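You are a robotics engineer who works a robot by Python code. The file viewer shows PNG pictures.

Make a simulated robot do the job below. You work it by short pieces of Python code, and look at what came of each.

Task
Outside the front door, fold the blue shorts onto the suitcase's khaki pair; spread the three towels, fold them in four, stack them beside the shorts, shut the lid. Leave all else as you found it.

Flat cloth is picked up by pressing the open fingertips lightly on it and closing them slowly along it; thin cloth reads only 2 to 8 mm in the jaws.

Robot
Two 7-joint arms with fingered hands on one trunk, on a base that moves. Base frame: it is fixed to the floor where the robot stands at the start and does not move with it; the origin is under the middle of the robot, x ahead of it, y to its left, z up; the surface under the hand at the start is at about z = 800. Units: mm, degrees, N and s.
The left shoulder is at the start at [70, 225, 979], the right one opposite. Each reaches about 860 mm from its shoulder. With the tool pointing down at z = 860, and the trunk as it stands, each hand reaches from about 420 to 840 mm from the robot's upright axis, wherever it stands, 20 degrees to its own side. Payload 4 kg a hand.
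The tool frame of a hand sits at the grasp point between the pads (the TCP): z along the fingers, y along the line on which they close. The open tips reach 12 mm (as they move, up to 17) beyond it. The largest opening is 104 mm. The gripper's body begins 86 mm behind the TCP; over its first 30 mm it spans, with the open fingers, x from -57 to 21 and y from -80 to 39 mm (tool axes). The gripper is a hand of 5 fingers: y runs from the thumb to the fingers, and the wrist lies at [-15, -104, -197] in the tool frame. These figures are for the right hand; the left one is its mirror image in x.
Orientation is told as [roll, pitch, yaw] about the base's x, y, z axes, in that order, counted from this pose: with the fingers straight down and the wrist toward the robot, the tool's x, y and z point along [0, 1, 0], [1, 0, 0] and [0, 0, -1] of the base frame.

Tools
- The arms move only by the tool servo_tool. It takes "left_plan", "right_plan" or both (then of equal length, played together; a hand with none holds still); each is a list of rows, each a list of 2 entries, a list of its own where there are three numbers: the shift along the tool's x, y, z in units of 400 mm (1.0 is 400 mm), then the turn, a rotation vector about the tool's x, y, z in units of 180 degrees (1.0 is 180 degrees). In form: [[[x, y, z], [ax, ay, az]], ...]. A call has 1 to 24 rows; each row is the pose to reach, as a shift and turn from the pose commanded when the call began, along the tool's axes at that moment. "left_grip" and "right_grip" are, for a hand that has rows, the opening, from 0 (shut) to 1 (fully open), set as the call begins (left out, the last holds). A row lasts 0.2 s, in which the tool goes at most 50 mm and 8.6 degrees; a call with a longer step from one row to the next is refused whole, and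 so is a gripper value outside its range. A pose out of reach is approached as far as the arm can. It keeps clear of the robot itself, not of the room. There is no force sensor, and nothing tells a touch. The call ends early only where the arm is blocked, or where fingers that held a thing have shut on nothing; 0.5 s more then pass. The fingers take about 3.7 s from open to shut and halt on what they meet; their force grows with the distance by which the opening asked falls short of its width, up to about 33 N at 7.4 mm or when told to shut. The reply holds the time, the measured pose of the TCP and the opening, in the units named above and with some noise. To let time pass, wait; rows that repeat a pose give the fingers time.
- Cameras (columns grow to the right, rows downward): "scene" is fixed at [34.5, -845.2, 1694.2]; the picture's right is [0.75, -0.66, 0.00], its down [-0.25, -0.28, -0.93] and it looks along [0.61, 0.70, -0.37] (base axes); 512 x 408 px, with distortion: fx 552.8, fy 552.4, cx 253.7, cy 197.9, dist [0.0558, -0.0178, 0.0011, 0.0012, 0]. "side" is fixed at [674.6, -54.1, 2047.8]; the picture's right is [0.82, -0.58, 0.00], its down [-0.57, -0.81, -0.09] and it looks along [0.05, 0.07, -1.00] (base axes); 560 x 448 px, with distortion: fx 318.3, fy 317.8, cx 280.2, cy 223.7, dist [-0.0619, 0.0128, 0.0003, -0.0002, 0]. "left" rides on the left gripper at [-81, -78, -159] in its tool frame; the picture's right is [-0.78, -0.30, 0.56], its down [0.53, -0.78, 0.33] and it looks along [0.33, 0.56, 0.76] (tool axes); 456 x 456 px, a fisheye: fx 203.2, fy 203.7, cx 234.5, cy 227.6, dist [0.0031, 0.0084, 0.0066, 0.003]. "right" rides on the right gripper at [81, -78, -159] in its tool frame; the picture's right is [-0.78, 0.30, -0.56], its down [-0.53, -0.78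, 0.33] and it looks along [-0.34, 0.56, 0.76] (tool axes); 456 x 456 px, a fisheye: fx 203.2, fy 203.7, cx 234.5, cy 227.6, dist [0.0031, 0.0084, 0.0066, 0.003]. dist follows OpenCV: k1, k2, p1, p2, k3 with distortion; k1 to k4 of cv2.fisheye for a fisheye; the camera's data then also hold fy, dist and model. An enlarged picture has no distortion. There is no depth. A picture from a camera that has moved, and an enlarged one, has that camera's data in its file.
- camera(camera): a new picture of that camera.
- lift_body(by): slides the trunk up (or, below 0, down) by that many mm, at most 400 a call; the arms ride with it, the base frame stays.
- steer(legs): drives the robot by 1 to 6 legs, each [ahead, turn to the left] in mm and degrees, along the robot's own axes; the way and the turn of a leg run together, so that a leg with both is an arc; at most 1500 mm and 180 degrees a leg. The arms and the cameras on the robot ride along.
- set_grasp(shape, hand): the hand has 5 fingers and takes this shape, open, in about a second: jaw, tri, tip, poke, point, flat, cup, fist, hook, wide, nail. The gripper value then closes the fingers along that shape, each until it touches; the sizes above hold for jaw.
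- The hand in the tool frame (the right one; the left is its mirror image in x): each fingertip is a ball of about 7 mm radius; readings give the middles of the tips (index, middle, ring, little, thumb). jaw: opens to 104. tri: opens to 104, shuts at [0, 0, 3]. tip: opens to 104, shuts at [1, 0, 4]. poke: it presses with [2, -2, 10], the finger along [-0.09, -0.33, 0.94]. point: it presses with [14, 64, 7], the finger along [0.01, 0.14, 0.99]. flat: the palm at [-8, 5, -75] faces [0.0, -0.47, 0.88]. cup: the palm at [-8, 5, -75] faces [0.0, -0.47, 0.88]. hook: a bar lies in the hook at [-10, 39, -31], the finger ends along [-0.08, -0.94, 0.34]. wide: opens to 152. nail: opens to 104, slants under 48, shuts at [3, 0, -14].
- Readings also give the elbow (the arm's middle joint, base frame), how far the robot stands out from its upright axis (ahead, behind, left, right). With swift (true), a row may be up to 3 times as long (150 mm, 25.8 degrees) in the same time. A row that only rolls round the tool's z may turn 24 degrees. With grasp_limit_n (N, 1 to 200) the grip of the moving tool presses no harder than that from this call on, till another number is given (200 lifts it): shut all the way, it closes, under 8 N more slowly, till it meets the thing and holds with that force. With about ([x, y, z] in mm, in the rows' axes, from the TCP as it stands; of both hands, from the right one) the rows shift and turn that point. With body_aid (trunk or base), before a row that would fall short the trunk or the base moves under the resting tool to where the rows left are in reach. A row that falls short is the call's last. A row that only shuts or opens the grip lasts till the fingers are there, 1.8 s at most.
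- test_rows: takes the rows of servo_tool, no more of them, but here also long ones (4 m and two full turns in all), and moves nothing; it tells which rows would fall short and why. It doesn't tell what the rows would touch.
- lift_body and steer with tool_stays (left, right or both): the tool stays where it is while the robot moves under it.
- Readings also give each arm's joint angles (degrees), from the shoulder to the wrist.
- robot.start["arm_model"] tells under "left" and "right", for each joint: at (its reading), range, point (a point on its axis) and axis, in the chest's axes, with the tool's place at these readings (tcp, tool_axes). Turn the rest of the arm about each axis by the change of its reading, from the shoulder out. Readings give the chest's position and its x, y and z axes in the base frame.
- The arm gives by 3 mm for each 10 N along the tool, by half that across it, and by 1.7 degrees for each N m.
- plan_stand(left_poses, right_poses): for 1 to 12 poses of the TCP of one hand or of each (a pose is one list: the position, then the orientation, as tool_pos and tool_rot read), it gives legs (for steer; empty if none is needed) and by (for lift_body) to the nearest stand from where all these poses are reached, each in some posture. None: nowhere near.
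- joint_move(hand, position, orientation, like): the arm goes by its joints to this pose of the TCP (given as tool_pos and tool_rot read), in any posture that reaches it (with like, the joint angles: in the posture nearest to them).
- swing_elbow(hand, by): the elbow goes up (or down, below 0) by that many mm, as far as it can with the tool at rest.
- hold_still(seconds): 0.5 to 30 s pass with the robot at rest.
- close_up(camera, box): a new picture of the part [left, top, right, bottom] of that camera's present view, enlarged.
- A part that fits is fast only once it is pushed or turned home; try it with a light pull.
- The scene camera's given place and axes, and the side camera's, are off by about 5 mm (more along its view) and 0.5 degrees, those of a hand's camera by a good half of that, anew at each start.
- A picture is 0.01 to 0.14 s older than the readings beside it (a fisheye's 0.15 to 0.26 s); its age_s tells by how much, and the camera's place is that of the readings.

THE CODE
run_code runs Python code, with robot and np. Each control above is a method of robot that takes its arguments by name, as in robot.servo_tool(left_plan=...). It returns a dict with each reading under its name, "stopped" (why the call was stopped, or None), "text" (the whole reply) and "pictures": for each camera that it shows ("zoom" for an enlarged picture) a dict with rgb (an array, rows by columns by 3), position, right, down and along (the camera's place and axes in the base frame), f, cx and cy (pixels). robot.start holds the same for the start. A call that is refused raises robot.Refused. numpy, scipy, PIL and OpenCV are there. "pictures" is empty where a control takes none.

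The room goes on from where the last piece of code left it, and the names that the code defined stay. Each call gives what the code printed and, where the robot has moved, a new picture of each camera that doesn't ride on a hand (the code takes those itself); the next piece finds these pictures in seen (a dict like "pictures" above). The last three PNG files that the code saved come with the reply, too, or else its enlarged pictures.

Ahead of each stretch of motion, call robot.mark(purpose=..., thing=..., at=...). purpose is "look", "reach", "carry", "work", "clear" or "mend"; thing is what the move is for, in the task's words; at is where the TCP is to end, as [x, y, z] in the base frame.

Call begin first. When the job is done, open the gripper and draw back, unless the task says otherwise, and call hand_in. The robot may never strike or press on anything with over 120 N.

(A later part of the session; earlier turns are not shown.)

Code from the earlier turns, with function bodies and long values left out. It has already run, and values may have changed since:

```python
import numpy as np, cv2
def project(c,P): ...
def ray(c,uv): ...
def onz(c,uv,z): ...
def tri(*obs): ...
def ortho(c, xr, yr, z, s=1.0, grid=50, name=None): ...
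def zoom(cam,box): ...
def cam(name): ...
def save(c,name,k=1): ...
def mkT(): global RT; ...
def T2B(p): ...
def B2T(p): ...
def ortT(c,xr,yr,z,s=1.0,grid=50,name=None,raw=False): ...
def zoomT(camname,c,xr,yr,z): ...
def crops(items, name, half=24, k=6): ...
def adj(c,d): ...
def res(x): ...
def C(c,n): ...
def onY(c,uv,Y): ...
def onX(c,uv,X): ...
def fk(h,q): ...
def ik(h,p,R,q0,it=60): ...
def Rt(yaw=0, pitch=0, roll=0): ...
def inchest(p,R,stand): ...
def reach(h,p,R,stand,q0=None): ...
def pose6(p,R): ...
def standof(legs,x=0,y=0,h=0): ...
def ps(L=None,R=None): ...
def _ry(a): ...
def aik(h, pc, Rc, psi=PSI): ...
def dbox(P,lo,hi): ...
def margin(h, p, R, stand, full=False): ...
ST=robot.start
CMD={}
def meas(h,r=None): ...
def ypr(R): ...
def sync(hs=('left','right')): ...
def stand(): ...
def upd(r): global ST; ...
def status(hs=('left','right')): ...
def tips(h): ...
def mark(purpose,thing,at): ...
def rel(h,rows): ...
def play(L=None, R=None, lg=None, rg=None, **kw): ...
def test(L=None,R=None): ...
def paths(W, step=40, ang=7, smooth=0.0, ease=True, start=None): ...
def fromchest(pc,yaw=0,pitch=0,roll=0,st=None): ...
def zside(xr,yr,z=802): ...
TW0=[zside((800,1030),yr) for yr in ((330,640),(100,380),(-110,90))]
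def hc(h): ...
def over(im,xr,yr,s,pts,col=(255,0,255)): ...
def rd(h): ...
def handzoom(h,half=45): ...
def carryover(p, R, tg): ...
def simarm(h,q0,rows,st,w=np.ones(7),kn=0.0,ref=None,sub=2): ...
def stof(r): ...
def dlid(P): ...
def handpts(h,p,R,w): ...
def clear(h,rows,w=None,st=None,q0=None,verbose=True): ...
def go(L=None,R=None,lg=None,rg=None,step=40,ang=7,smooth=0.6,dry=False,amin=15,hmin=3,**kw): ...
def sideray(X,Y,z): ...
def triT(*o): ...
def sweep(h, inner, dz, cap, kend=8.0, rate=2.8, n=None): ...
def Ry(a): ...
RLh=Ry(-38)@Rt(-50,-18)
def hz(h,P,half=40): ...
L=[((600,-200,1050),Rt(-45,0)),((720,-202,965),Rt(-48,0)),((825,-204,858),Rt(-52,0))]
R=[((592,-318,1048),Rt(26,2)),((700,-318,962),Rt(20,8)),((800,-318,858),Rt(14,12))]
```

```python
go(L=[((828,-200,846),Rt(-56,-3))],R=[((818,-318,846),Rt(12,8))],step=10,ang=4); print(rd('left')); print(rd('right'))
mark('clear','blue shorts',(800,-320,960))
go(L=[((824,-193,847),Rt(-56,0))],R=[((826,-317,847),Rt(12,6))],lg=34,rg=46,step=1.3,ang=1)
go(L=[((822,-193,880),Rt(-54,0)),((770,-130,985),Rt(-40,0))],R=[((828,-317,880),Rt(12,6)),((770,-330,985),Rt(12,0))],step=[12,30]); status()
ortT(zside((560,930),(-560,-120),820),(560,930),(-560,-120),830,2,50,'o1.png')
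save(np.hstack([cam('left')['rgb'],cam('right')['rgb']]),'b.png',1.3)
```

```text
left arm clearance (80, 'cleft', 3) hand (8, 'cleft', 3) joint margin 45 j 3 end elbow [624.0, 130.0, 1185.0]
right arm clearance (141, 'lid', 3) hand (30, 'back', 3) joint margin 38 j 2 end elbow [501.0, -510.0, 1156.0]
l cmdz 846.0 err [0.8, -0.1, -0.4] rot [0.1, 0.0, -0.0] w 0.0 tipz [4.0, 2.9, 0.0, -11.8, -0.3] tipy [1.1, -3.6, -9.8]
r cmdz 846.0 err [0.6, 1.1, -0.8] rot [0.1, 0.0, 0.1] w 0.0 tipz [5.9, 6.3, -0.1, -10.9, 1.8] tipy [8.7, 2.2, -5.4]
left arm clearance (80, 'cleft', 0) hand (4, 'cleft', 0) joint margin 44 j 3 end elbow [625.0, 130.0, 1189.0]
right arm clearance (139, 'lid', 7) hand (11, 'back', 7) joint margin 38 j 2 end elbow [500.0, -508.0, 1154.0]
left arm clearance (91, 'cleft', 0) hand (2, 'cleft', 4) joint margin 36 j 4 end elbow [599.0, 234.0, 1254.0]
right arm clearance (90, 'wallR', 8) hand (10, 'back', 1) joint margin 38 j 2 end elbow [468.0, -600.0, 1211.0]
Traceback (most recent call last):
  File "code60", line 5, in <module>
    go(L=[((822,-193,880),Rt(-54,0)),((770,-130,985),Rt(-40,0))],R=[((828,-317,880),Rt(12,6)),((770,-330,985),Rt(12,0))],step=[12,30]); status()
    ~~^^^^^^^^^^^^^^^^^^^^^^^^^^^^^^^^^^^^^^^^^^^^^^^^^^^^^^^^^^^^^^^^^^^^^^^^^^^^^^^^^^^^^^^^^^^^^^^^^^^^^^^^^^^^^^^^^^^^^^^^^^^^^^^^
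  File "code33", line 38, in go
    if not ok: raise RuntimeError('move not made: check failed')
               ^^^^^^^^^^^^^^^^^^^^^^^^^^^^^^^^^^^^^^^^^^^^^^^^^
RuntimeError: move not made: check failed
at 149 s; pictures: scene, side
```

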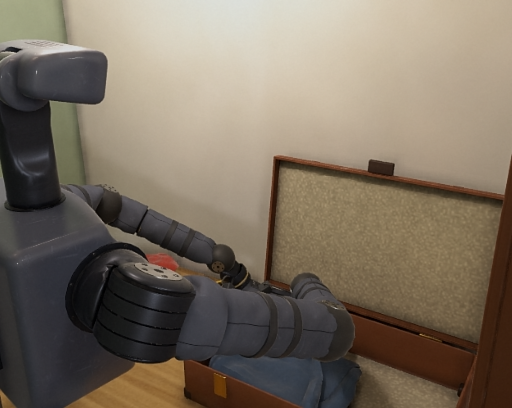

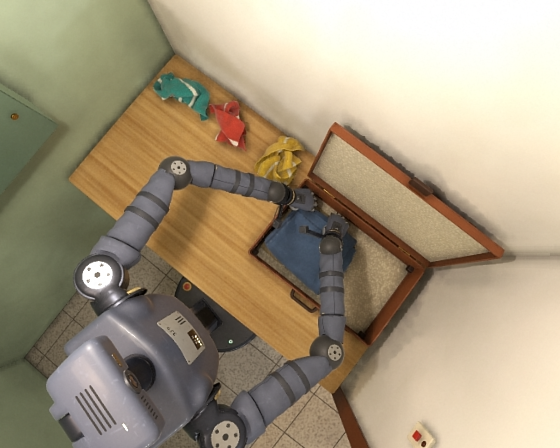

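```python
go(L=[((822,-197,880),Rt(-54,0)),((815,-195,935),Rt(-50,0)),((790,-110,1000),Rt(-35,0))],R=[((828,-317,880),Rt(12,6)),((818,-317,935),Rt(12,3)),((790,-310,1000),Rt(12,0))],step=[12,25,35]); status()
ortT(zside((560,930),(-560,-120),820),(560,930),(-560,-120),830,2,50,'o1.png')
save(np.hstack([hz('left',(760,-320,830),75)['rgb'],hz('right',(760,-320,830),110)['rgb']]),'b.png',1.3)
```

```text
left arm clearance (91, 'cleft', 0) hand (6, 'cleft', 0) joint margin 37 j 4 end elbow [595.0, 241.0, 1265.0]
right arm clearance (110, 'wallR', 9) hand (10, 'back', 1) joint margin 38 j 2 end elbow [487.0, -580.0, 1217.0]
t 151.2 stand [210.5, -152.1, -11.9, 1302.3]
  left [791.4, -109.1, 999.1] [-35.0, 0.0, 0.1] err [1.4, 0.9, -0.9] w 35.3 elbow [595.0, 241.0, 1264.0] q [81, 50, -97, 107, 53, -50, 48]
  right [791.8, -310.1, 998.6] [11.6, 0.2, 0.1] err [1.8, -0.1, -1.4] w 46.5 elbow [488.0, -578.0, 1216.0] q [73, 28, -85, 92, 48, -60, 48]
at 151 s; pictures: scene, side, o1.png, b.png
```

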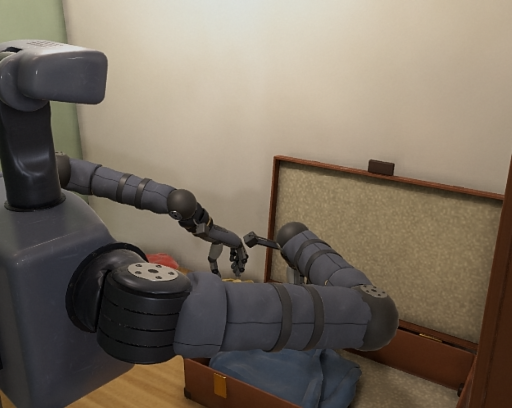

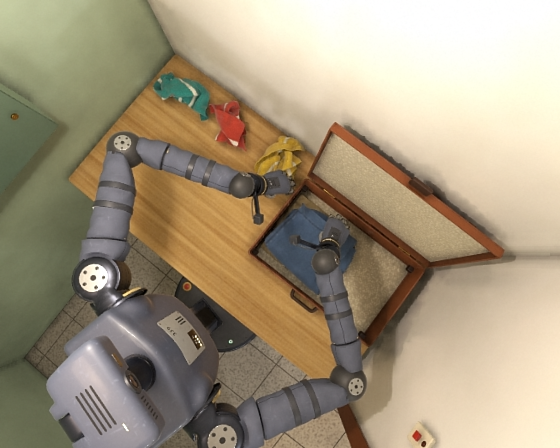

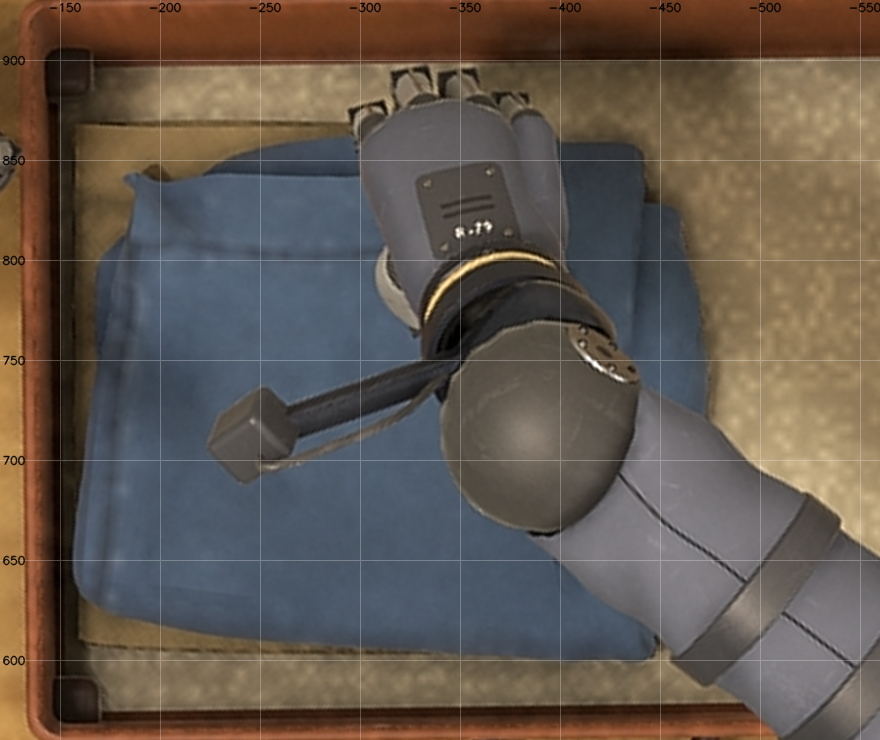

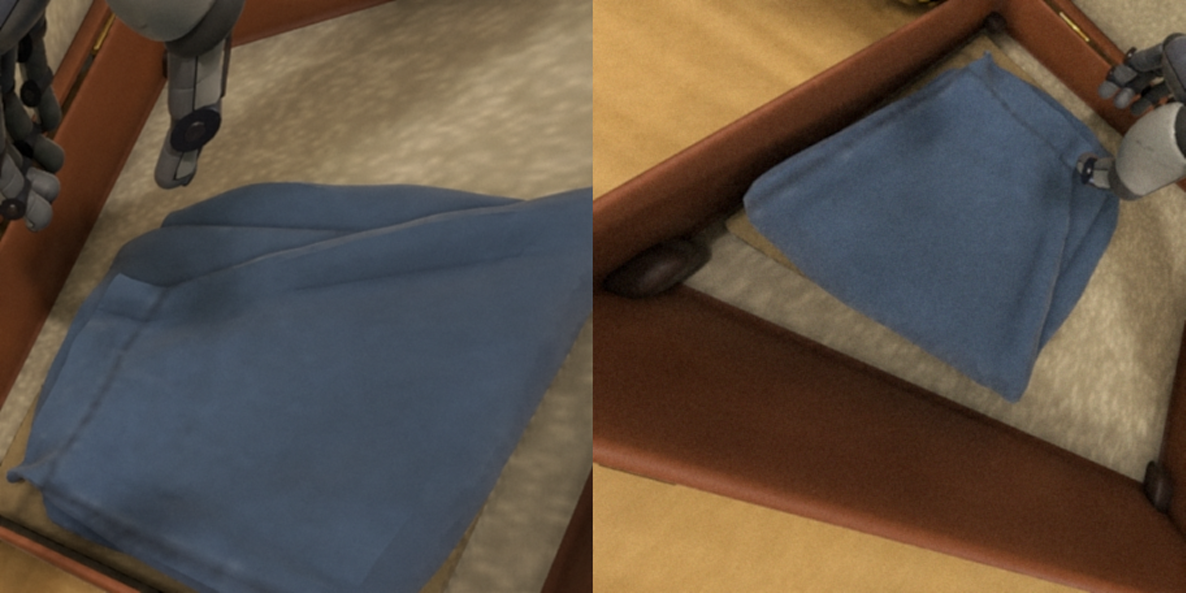

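```python
ims=[ortT(TW0[0],(800,1030),(330,640),830,2.2,50),ortT(TW0[1],(800,1030),(100,380),830,2.2,50)]
save(np.hstack(ims),'a.png')
save(np.hstack([ortT(TW0[2],(800,1030),(-110,90),830,2.6,50),cv2.resize(hz('left',(920,0,830),50)['rgb'],(598,598))]),'b.png')
save(C(zoom('scene',[55,230,185,305]),'scene'),'c.png',2)
```

```text
at 151 s; pictures: a.png, b.png, c.png
```

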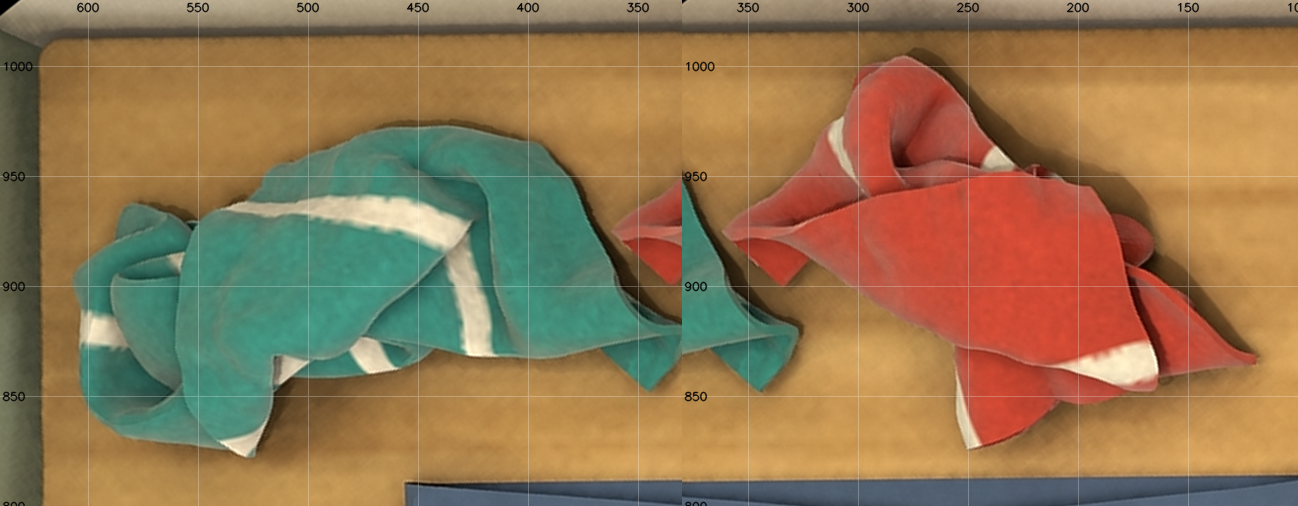

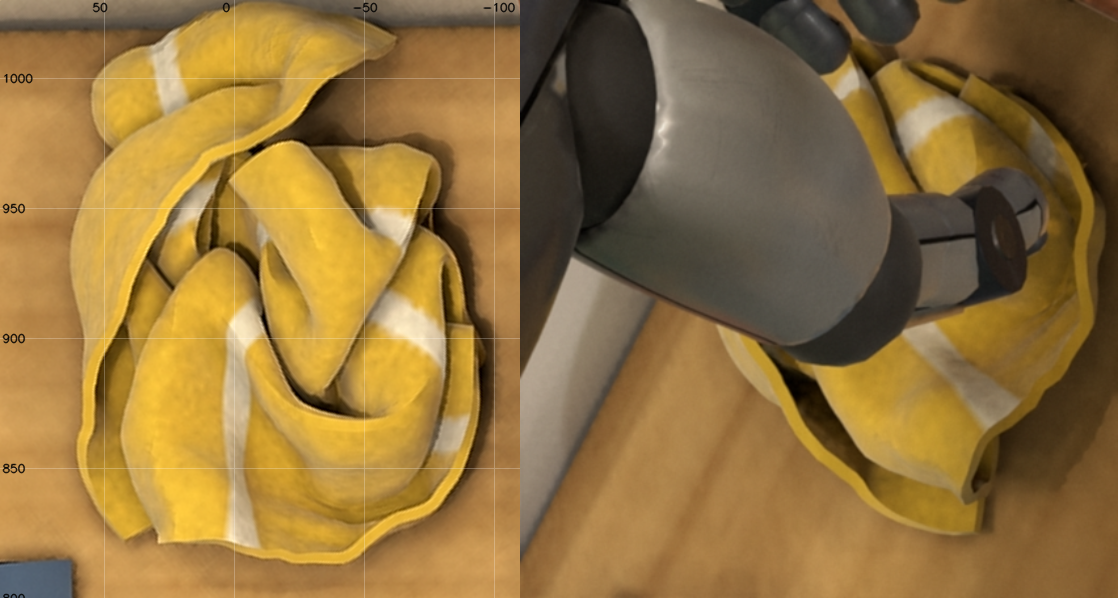

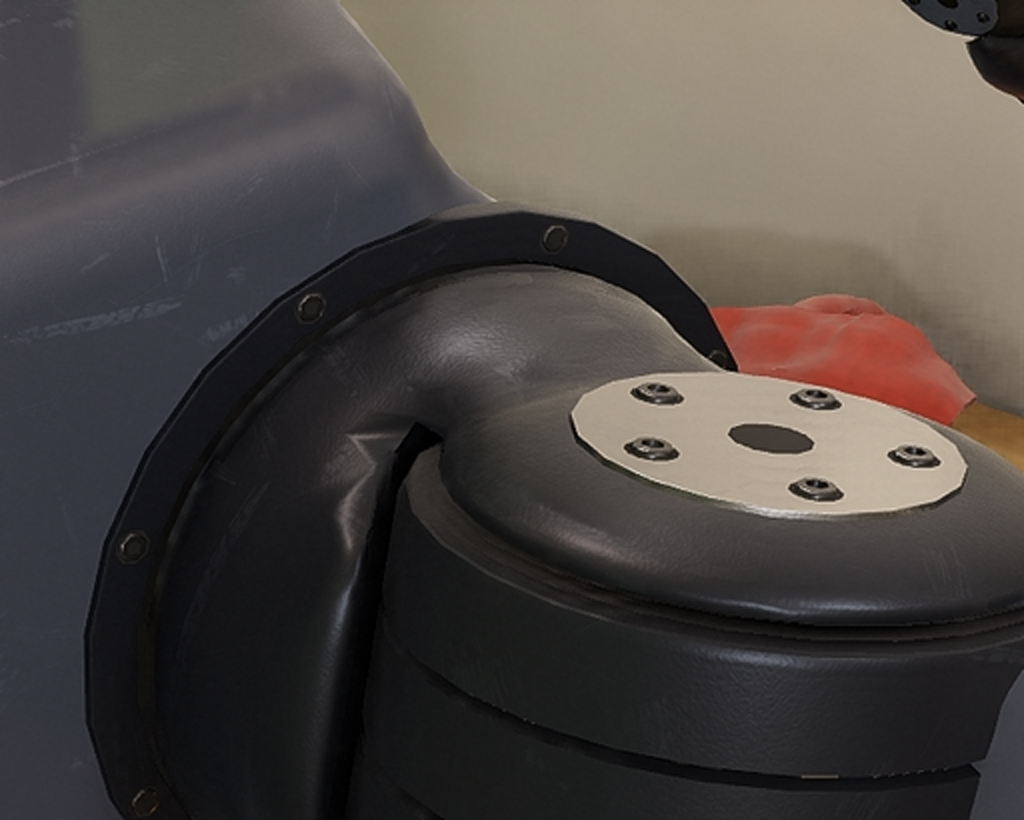

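```python
mark('reach','yellow towel',(830,48,815))
go(L=[((790,60,940),Rt(0))],R=[((720,-270,1010),Rt(15))],lg=30); status()
a=hz('left',(850,30,820),45); b=hz('right',(870,10,830),45)
save(np.hstack([a['rgb'],b['rgb']]),'a.png',1.4)
```

```text
left arm clearance (164, 'box', 5) hand (78, 'cleft', 0) joint margin 32 j 4 end elbow [522.0, 314.0, 1250.0]
right arm clearance (103, 'wallR', 5) hand (96, 'lid', 0) joint margin 36 j 4 end elbow [480.0, -587.0, 1213.0]
t 152.9 stand [210.5, -152.2, -11.9, 1302.7]
  left [791.4, 60.8, 938.5] [-0.3, 0.2, 0.0] err [1.4, 0.8, -1.5] w 29.8 elbow [523.0, 313.0, 1250.0] q [70, 67, -97, 110, 35, -55, 77]
  right [721.7, -269.8, 1009.0] [14.6, -0.1, 0.0] err [1.7, 0.2, -1.0] w 46.5 elbow [480.0, -586.0, 1213.0] q [72, 29, -86, 108, 43, -68, 58]
at 153 s; pictures: scene, side, a.png
```

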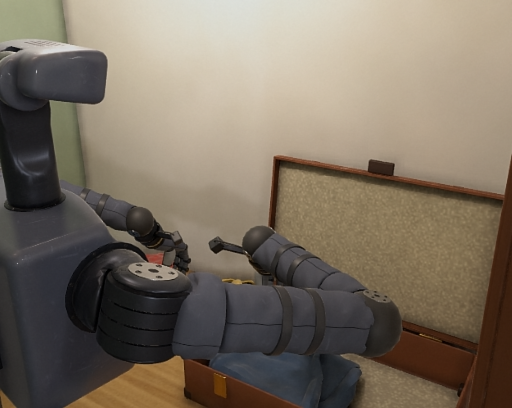

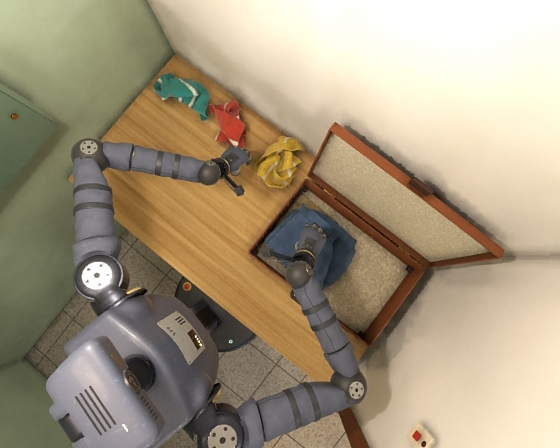

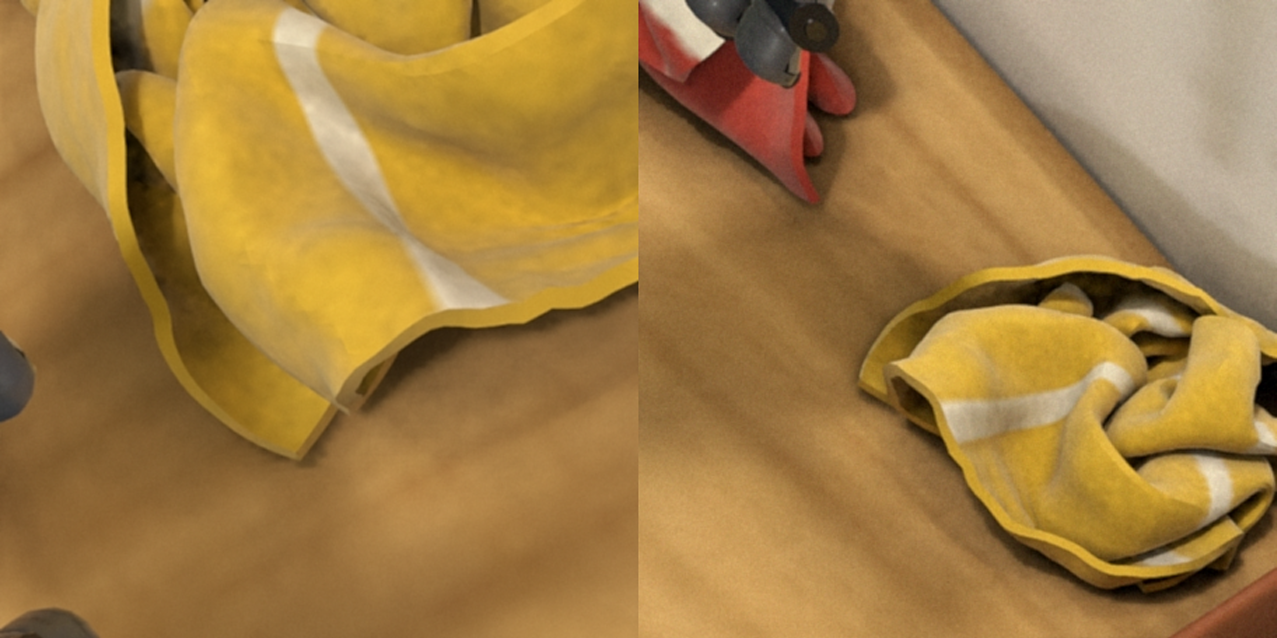

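```python
k=1.4; o=638.4
print('A',triT((a,(300/k,455/k)),(b,((861-o)/k,380/k))), triT((a,(300/k,455/k)),sideray(822,42,830)))
print('fold tip',triT((a,(340/k,402/k)),(b,((890-o)/k,367/k))))
def edge3d(c1,pts1,c2,poly2):
    # points on an edge seen in c1, matched to a polyline of the same edge in c2
    poly=np.array(poly2,float); t=np.linspace(0,len(poly)-1,400); P=np.stack([np.interp(t,range(len(poly)),poly[:,j]) for j in (0,1)],1)
    for uv in pts1:
        rs=[tri((c1,uv),(c2,q)) for q in P]; i=int(np.argmin([r[1][0] for r in rs])); print(np.round(uv),B2T(rs[i][0]).round(),rs[i][1])
edge3d(a,np.array([(245,436),(190,385),(160,320),(125,240),(110,120)])/k,b,(np.array([(861,380),(872,350),(895,315),(935,295),(975,275),(1040,267),(1100,260),(1170,275)])-[o,0])/k)
```

```text
A (array([821.9,  46.7, 814.6]), array([2., 2.])) (array([824. ,  45.6, 815.2]), array([0.5, 0.5]))
fold tip (array([817.2,  27. , 844.3]), array([0.6, 0.6]))
[175. 311.] [832.  54. 821.] [0.1 0.1]
[136. 275.] [846.  58. 830.] [0.1 0.1]
[114. 229.] [860.  56. 838.] [0.1 0.1]
[ 89. 171.] [878.  52. 848.] [0.1 0.1]
[79. 86.] [900.  40. 860.] [0.1 0.1]
at 153 s; pictures: none, as the robot has not moved
```

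```python
sync()
def at_tip(h,which,P,R,w):
    # TCP that puts the named fingertip's middle at P
    s=1 if h=='right' else -1; k=w/2+7.5
    t={'index':[6*s,k,4],'middle':[-11*s,k,4],'fingers':[-2.5*s,k,4],'thumb':[0,-k,3]}[which]
    return np.array(P,float)-R@np.array(t)
Rg=Rt(-40,-7); pg=at_tip('left','index',(843,46,811),Rg,30); print(pg)
go(L=[(pg+[-6,8,50],Rg),(pg,Rg)],step=[25,10]); print(rd('left'),tips('left').round(1).tolist())
z1=handzoom('left',60)
mark('work','yellow towel',pg)
play(L=sweep('left','fingers',4,13),lg=0); print(rd('left'))
z2=handzoom('left',60); z3=hz('right',(835,50,820),25)
save(np.hstack([z1['rgb'],z2['rgb'],z3['rgb']]),'a.png',0.95)
```

```text
[829.37577088  65.26452936 812.22812438]
left arm clearance (140, 'table', 11) hand (31, 'table', 11) joint margin 17 j 3 end elbow [567.0, 266.0, 1229.0]
l cmdz 812.2 err [-0.2, -0.3, 2.6] rot [-0.0, 0.0, -0.3] w 30.1 tipz [3.9, 4.3, -0.5, -11.8, 3.5] tipy [22.8, 21.2, -23.4] [[843.0, 45.3, 813.7], [852.5, 59.3, 813.1], [863.7, 71.9, 818.0], [874.9, 82.6, 829.6], [811.9, 79.7, 808.5]]
l cmdz 813.1 err [0.2, 0.7, 0.9] rot [-0.1, 0.2, -0.3] w 0.0 tipz [3.9, 5.0, -0.2, -12.1, 1.4] tipy [2.0, -0.3, 1.9]
at 158 s; pictures: scene, side, a.png
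```

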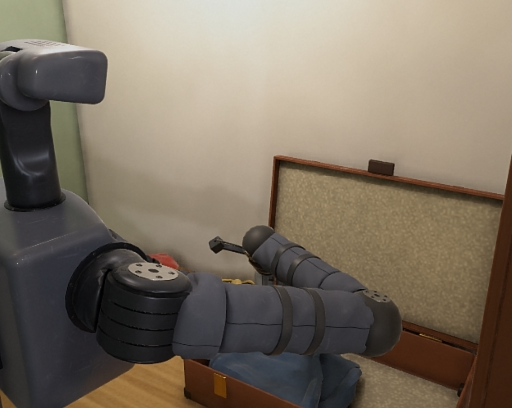

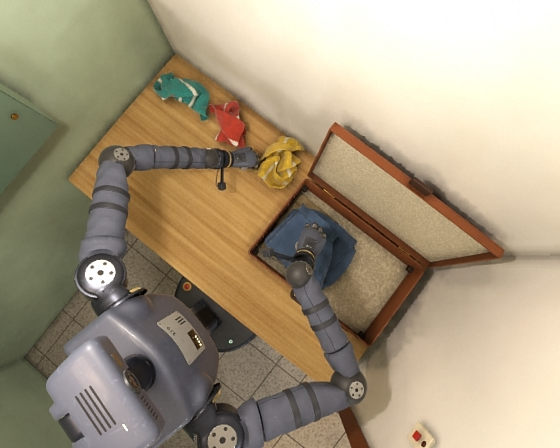

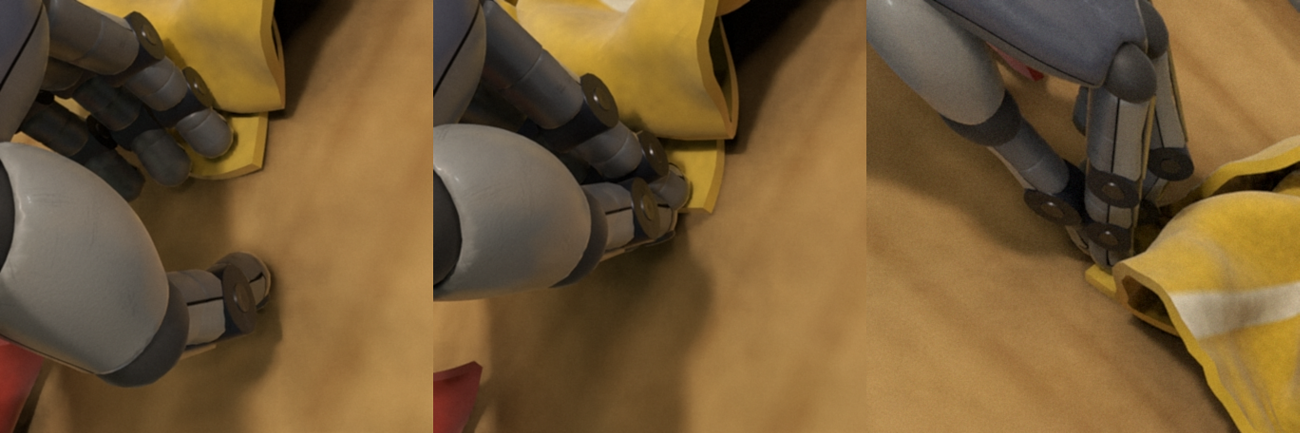

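```python
mark('mend','yellow towel',(770,75,815))
p,R=CMD['left']
go(L=[(p+[-85,25,-0.5],R)],step=14); print(rd('left'))
go(L=[(p+[-92,40,45],Rt(-25,-5))],lg=42,step=10)
a=hz('left',(790,55,810),55); b=hz('right',(800,40,820),50)
save(np.hstack([a['rgb'],b['rgb']]),'a.png',1.4)
save(ortT(cam('left'),(700,900),(-40,160),806,3.5,20),'b.png')
```

```text
left arm clearance (126, 'table', 4) hand (29, 'table', 7) joint margin 39 j 3 end elbow [460.0, 329.0, 1179.0]
l cmdz 812.6 err [0.5, 0.0, 0.5] rot [-0.1, 0.3, -0.3] w 0.0 tipz [5.1, 4.2, 0.4, -12.9, 1.3] tipy [5.0, 1.5, -1.0]
left arm clearance (133, 'table', 0) hand (32, 'table', 0) joint margin 40 j 4 end elbow [429.0, 341.0, 1177.0]
at 161 s; pictures: scene, side, a.png, b.png
```

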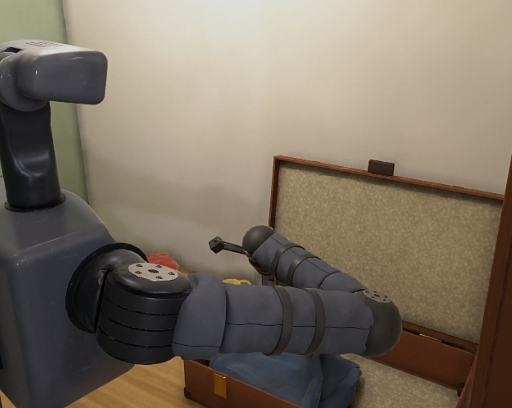

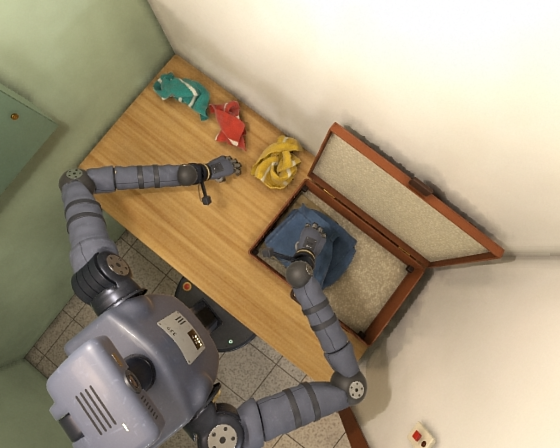

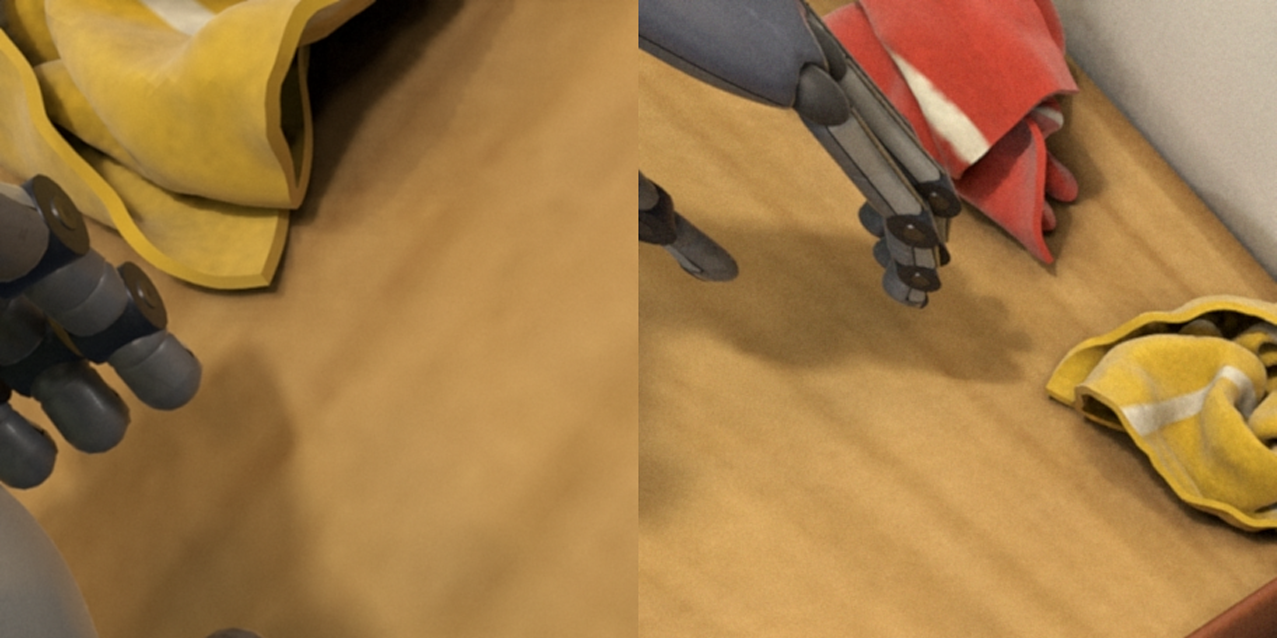

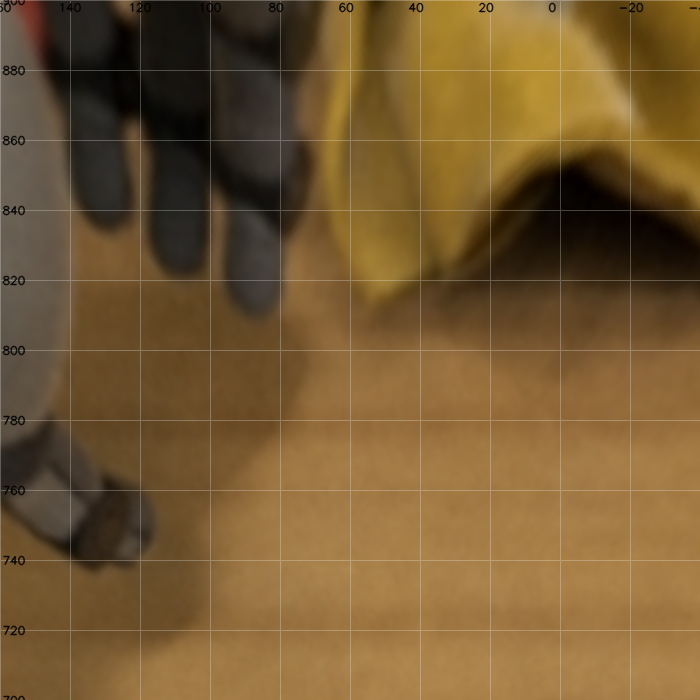

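```python
print('A',triT((a,(270/k,283/k)),(b,((1048-o)/k,393/k))),'fold tip',triT((a,(297/k,205/k)),(b,((1078-o)/k,395/k))))
edge3d(a,np.array([(200,281),(150,252),(115,210),(75,165),(38,110)])/k,b,(np.array([(1048,393),(1058,372),(1078,350),(1110,338),(1140,318),(1175,312),(1210,298),(1250,305)])-[o,0])/k)
Rg=Rt(-80,-4); pg=at_tip('left','index',(829,44,819),Rg,40); print(pg,margin('left',pg,Rg,stand(),full=True))
go(L=[(pg+[-5,4,55],Rg),(pg,Rg)],step=[25,10],dry=True)
```

```text
A (array([805.6,  52.8, 809.4]), array([1.1, 1.1])) fold tip (array([808.6,  35.7, 820.7]), array([2.7, 2.7]))
[143. 201.] [824.  63. 812.] [0. 0.]
[107. 180.] [837.  65. 820.] [0. 0.]
[ 82. 150.] [851.  62. 826.] [0. 0.]
[ 54. 118.] [862.  59. 837.] [0.1 0.1]
[27. 79.] [877.  53. 846.] [0. 0.]
[830.09670175  72.33291823 821.07195317] (np.float64(23.5), {'q': [33.0, 16.0, 23.0, 51.0, 41.0, -91.0, -96.0], 'psi': 0, 'ok': [-30.0, 120.0], 'E': [527.0, 109.0, 1046.0], 'W': [824.0, 191.0, 1011.0], 'd': 594, 'cm': 143, 'rm': 151})
left arm clearance (138, 'box', 0) hand (41, 'table', 14) joint margin 41 j 4 end elbow [540.0, 235.0, 1128.0]
ok 15 rows
at 161 s; pictures: scene, side
```

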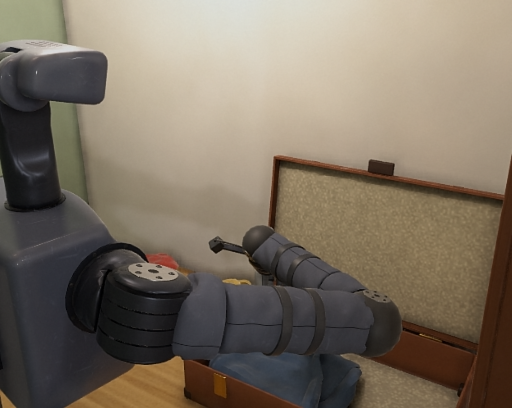

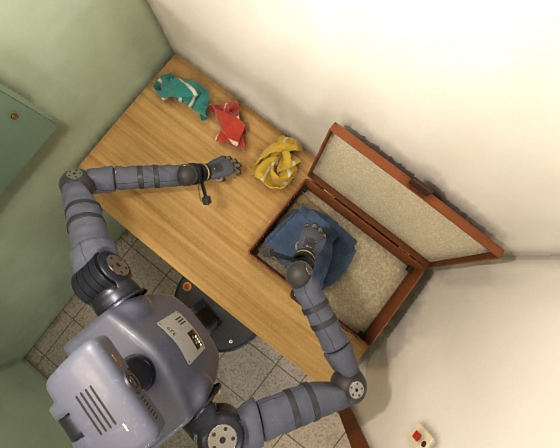

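```python
Rg=Rt(-80,-8); pg=at_tip('left','index',(832,44,818),Rg,40)
mark('reach','yellow towel',pg)
go(L=[(pg+[-4,9,55],Rg),(pg+[0,8,14],Rg),(pg,Rg)],lg=40,step=[25,12,5],smooth=0.4); print(rd('left'),tips('left').round(1).tolist())
z1=handzoom('left',60); z3=hz('right',(835,50,820),25)
save(np.hstack([z1['rgb'],z3['rgb']]),'a.png',1.2)
```

```text
left arm clearance (137, 'box', 0) hand (36, 'table', 15) joint margin 41 j 4 end elbow [542.0, 228.0, 1123.0]
l cmdz 818.1 err [0.1, 0.6, 0.6] rot [0.1, 0.0, -0.3] w 39.7 tipz [3.9, 3.7, 1.7, -12.5, 2.9] tipy [27.5, 26.9, -28.9] [[832.0, 44.5, 818.6], [849.0, 48.2, 818.7], [865.7, 51.3, 820.8], [880.6, 52.2, 835.3], [828.4, 100.8, 811.9]]
at 165 s; pictures: scene, side, a.png
```

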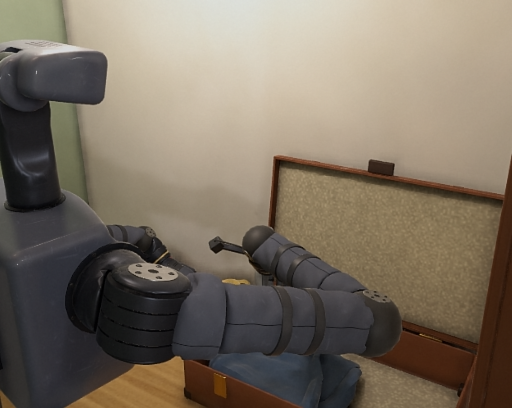

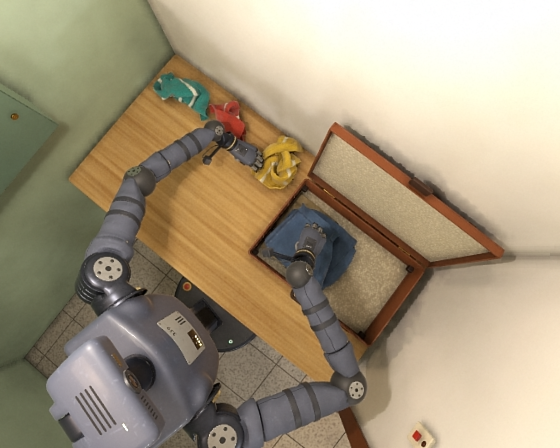

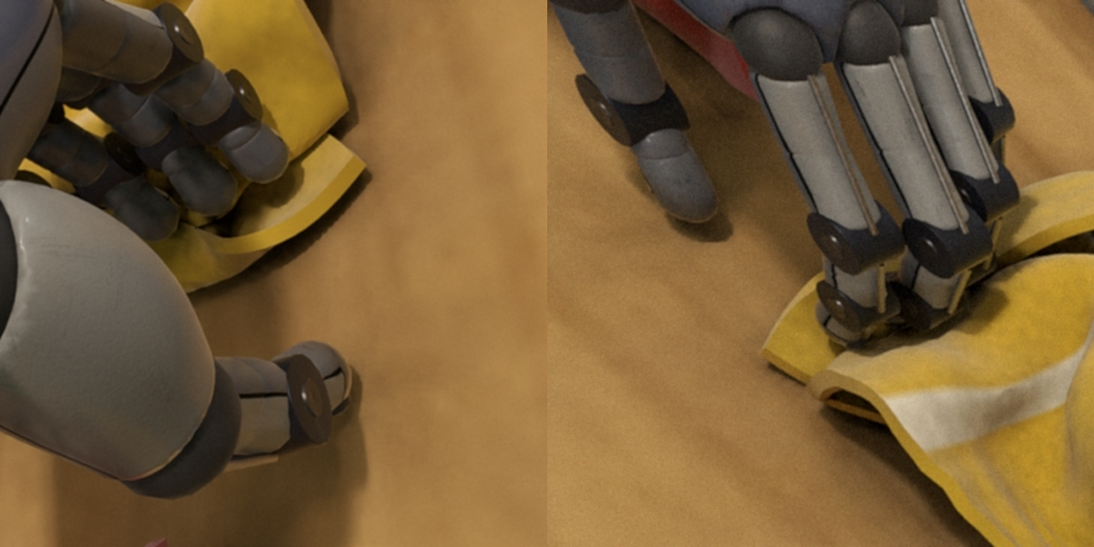

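```python
mark('work','yellow towel',(832,52,818))
play(L=sweep('left','fingers',7,15),lg=0); print(rd('left'))
z1=handzoom('left',60)
p,R=CMD['left']
mark('carry','yellow towel',(700,110,900))
go(L=[(p+[-5,8,18],R),((760,85,880),Rt(-65,-10))],step=[8,20]); print(rd('left'))
z2=handzoom('left',90); z3=hz('right',(820,40,840),55)
save(np.hstack([z1['rgb'],z2['rgb'],z3['rgb']]),'a.png',0.95)
```

```text
l cmdz 819.8 err [0.2, 0.6, 0.5] rot [0.2, 0.6, -0.2] w 0.0 tipz [3.2, 4.9, 0.1, -11.6, 2.9] tipy [-0.1, 3.1, -0.2]
left arm clearance (132, 'table', 0) hand (38, 'table', 0) joint margin 41 j 4 end elbow [456.0, 332.0, 1181.0]
l cmdz 880.0 err [-0.0, -0.3, 0.5] rot [-0.3, 0.2, -0.2] w 0.0 tipz [2.2, 5.0, 0.1, -11.6, 1.2] tipy [-4.9, 5.1, 4.1]
at 169 s; pictures: scene, side, a.png
```

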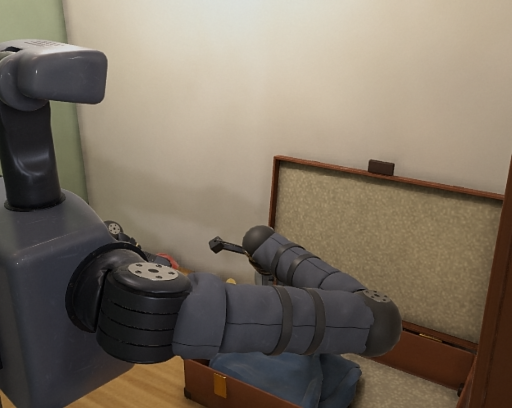

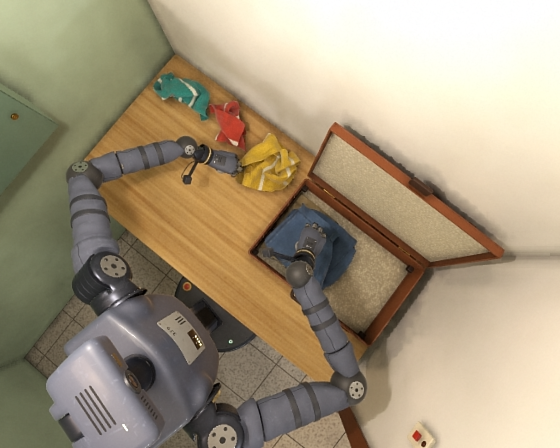

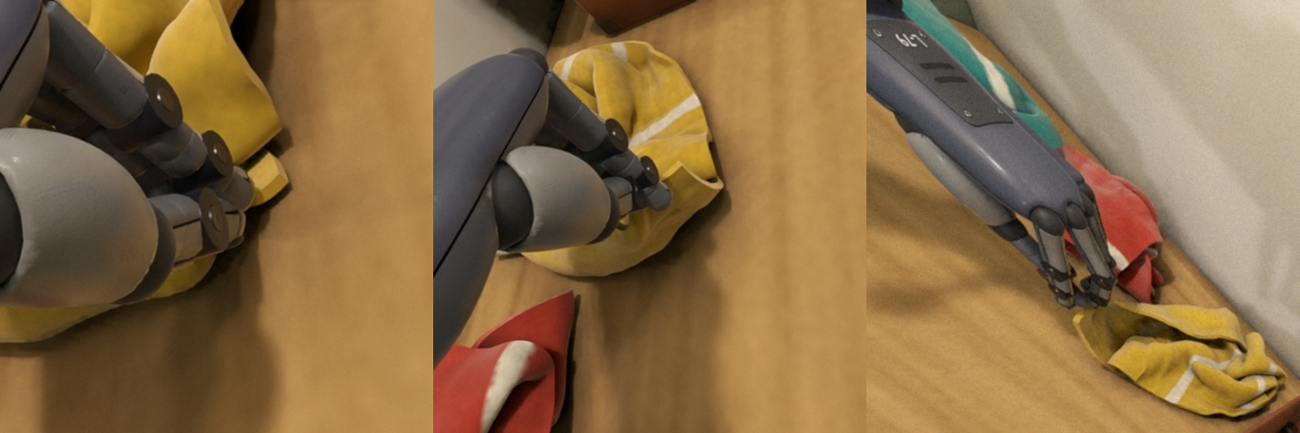

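```python
print(ST['left_fingertips'])
Y1=zside((760,1030),(-120,130)); save(ortT(Y1,(760,1030),(-120,130),825,2.8,50),'b.png')
a=hz('left',(830,30,820),60); b=hz('right',(850,20,825),42)
save(np.hstack([a['rgb'],b['rgb']]),'a.png',1.4)
```

```text
[[-5.6, -4.9, 2.2], [13.8, 5.1, 5.0], [27.7, -0.2, 0.1], [41.8, 1.3, -11.6], [4.2, 4.1, 1.2]]
at 169 s; pictures: b.png, a.png
```

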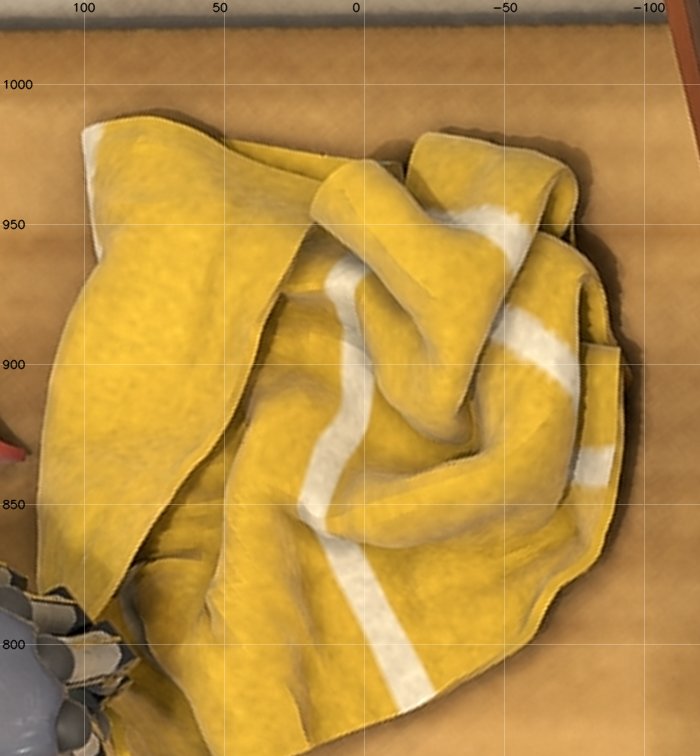

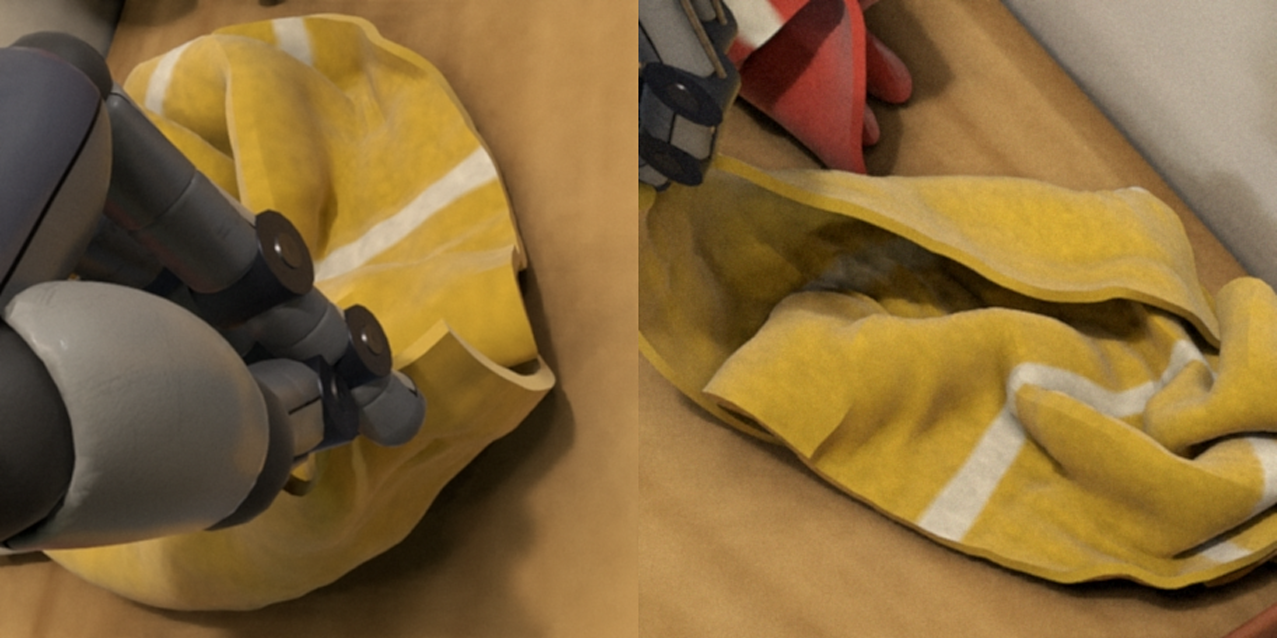

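```python
go(L=[((690,60,905),Rt(-50,-10))],R=[((690,-300,1010),Rt(10))],step=16)
upd(robot.steer(legs=[[-90,26]])); sync(); status()
save(ortT(zside((350,1000),(-130,420)),(350,1000),(-130,420),810,1.4,50),'b.png')
save(np.hstack([cam('left')['rgb'],cam('right')['rgb']]),'a.png',1.3)
```

```text
left arm clearance (115, 'box', 5) hand (101, 'table', 0) joint margin 30 j 4 end elbow [426.0, 363.0, 1242.0]
right arm clearance (77, 'wallR', 5) hand (122, 'front', 5) joint margin 28 j 4 end elbow [456.0, -613.0, 1213.0]
t 172.9 stand [123.8, -153.8, 14.0, 1302.6]
  left [462.8, 245.9, 905.1] [-23.9, -10.0, 0.2] err [0.0, 0.0, 0.0] w 0.0 elbow [91.0, 404.0, 1241.0] q [20, 81, -58, 114, 65, -14, -2]
  right [619.7, -77.6, 1009.4] [36.2, 0.0, 0.0] err [0.0, 0.0, 0.0] w 46.5 elbow [544.0, -462.0, 1211.0] q [71, 36, -86, 116, 40, -71, 63]
at 173 s; pictures: scene, side, b.png, a.png
```

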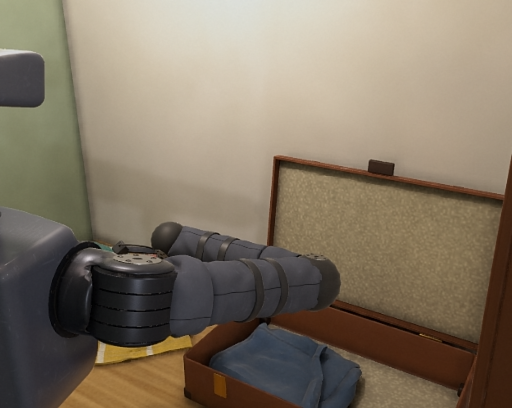

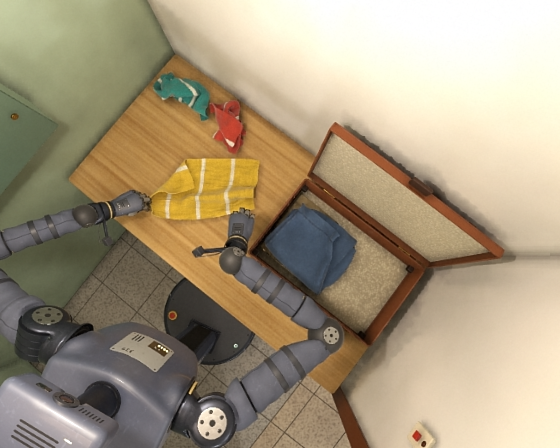

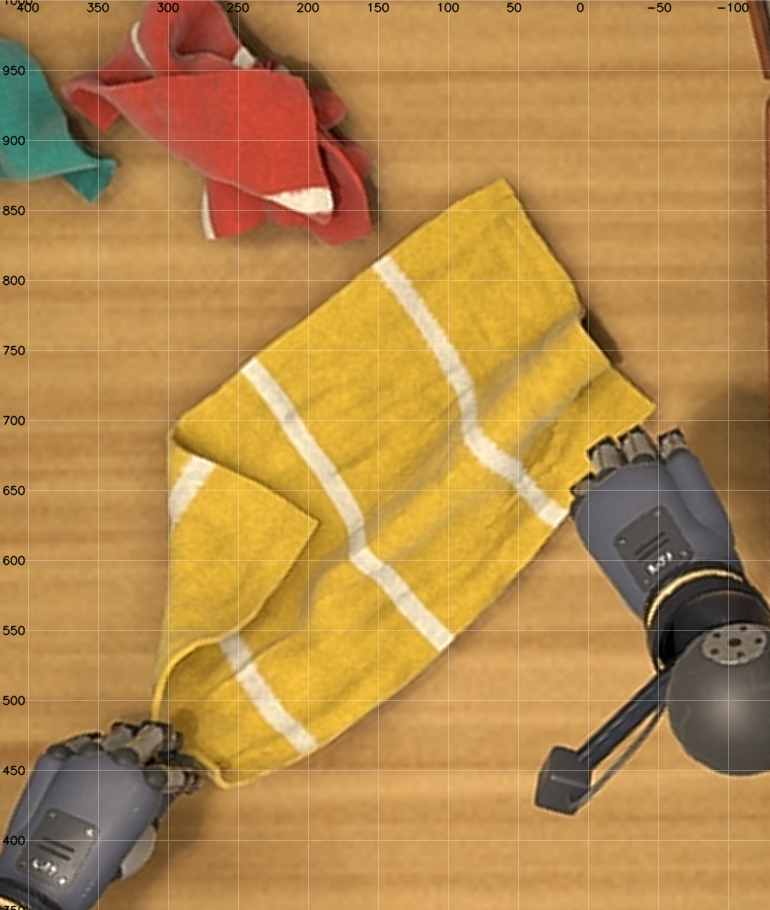

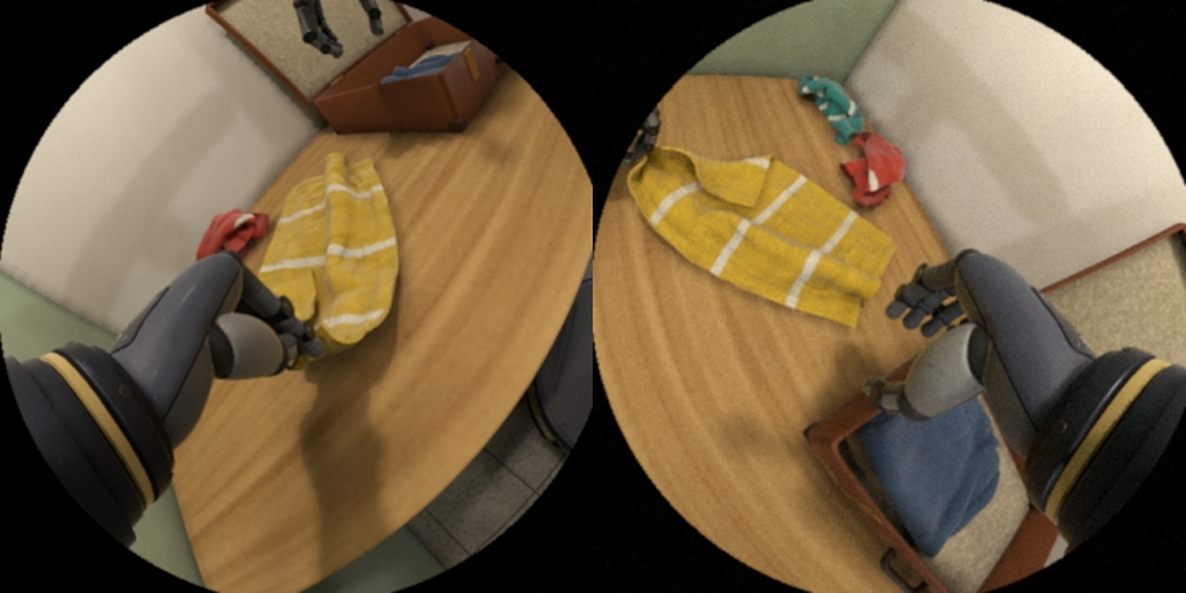

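```python
mark('work','yellow towel',(428,292,822))
go(L=[((440,278,850),Rt(-38,-15)),((428,292,822),Rt(-40,-20))],R=[((660,-60,960),Rt(45)),((670,-65,930),Rt(48))],step=15,rg=45)
play(L=[((425,295,823),Rt(-40,-18)),((421,298,826),Rt(-40,-15)),((417,302,832),Rt(-40,-12))],lg=45)
go(L=[((405,300,880),Rt(-10,0)),((400,290,915),Rt(20,0))],step=25); status()
save(ortT(zside((350,900),(-100,400)),(350,900),(-100,400),806,1.6,50),'b.png')
L1=cam('left'); R1=cam('right')
save(np.hstack([ortT(L1,(350,600),(130,380),806,2.4,20),ortT(R1,(580,830),(-110,140),806,2.4,20)]),'a.png')
```

```text
left arm clearance (75, 'box', 1) hand (34, 'table', 7) joint margin 15 j 5 end elbow [72.0, 376.0, 1167.0]
right arm clearance (163, 'cleft', 7) hand (46, 'cleft', 7) joint margin 29 j 4 end elbow [542.0, -449.0, 1189.0]
left arm clearance (73, 'box', 9) hand (53, 'table', 0) joint margin 15 j 4 end elbow [72.0, 405.0, 1277.0]
t 179.6 stand [122.2, -153.4, 14.0, 1302.7]
  left [399.0, 290.4, 915.9] [20.1, -0.1, -0.1] err [-1.0, 0.4, 0.9] w 45.3 elbow [70.0, 405.0, 1279.0] q [2, 88, -44, 129, 14, -45, 83]
  right [668.6, -64.0, 931.6] [48.2, 0.1, -0.2] err [-1.4, 1.0, 1.6] w 45.3 elbow [539.0, -448.0, 1187.0] q [66, 33, -89, 97, 44, -51, 42]
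at 180 s; pictures: scene, side, b.png, a.png
```

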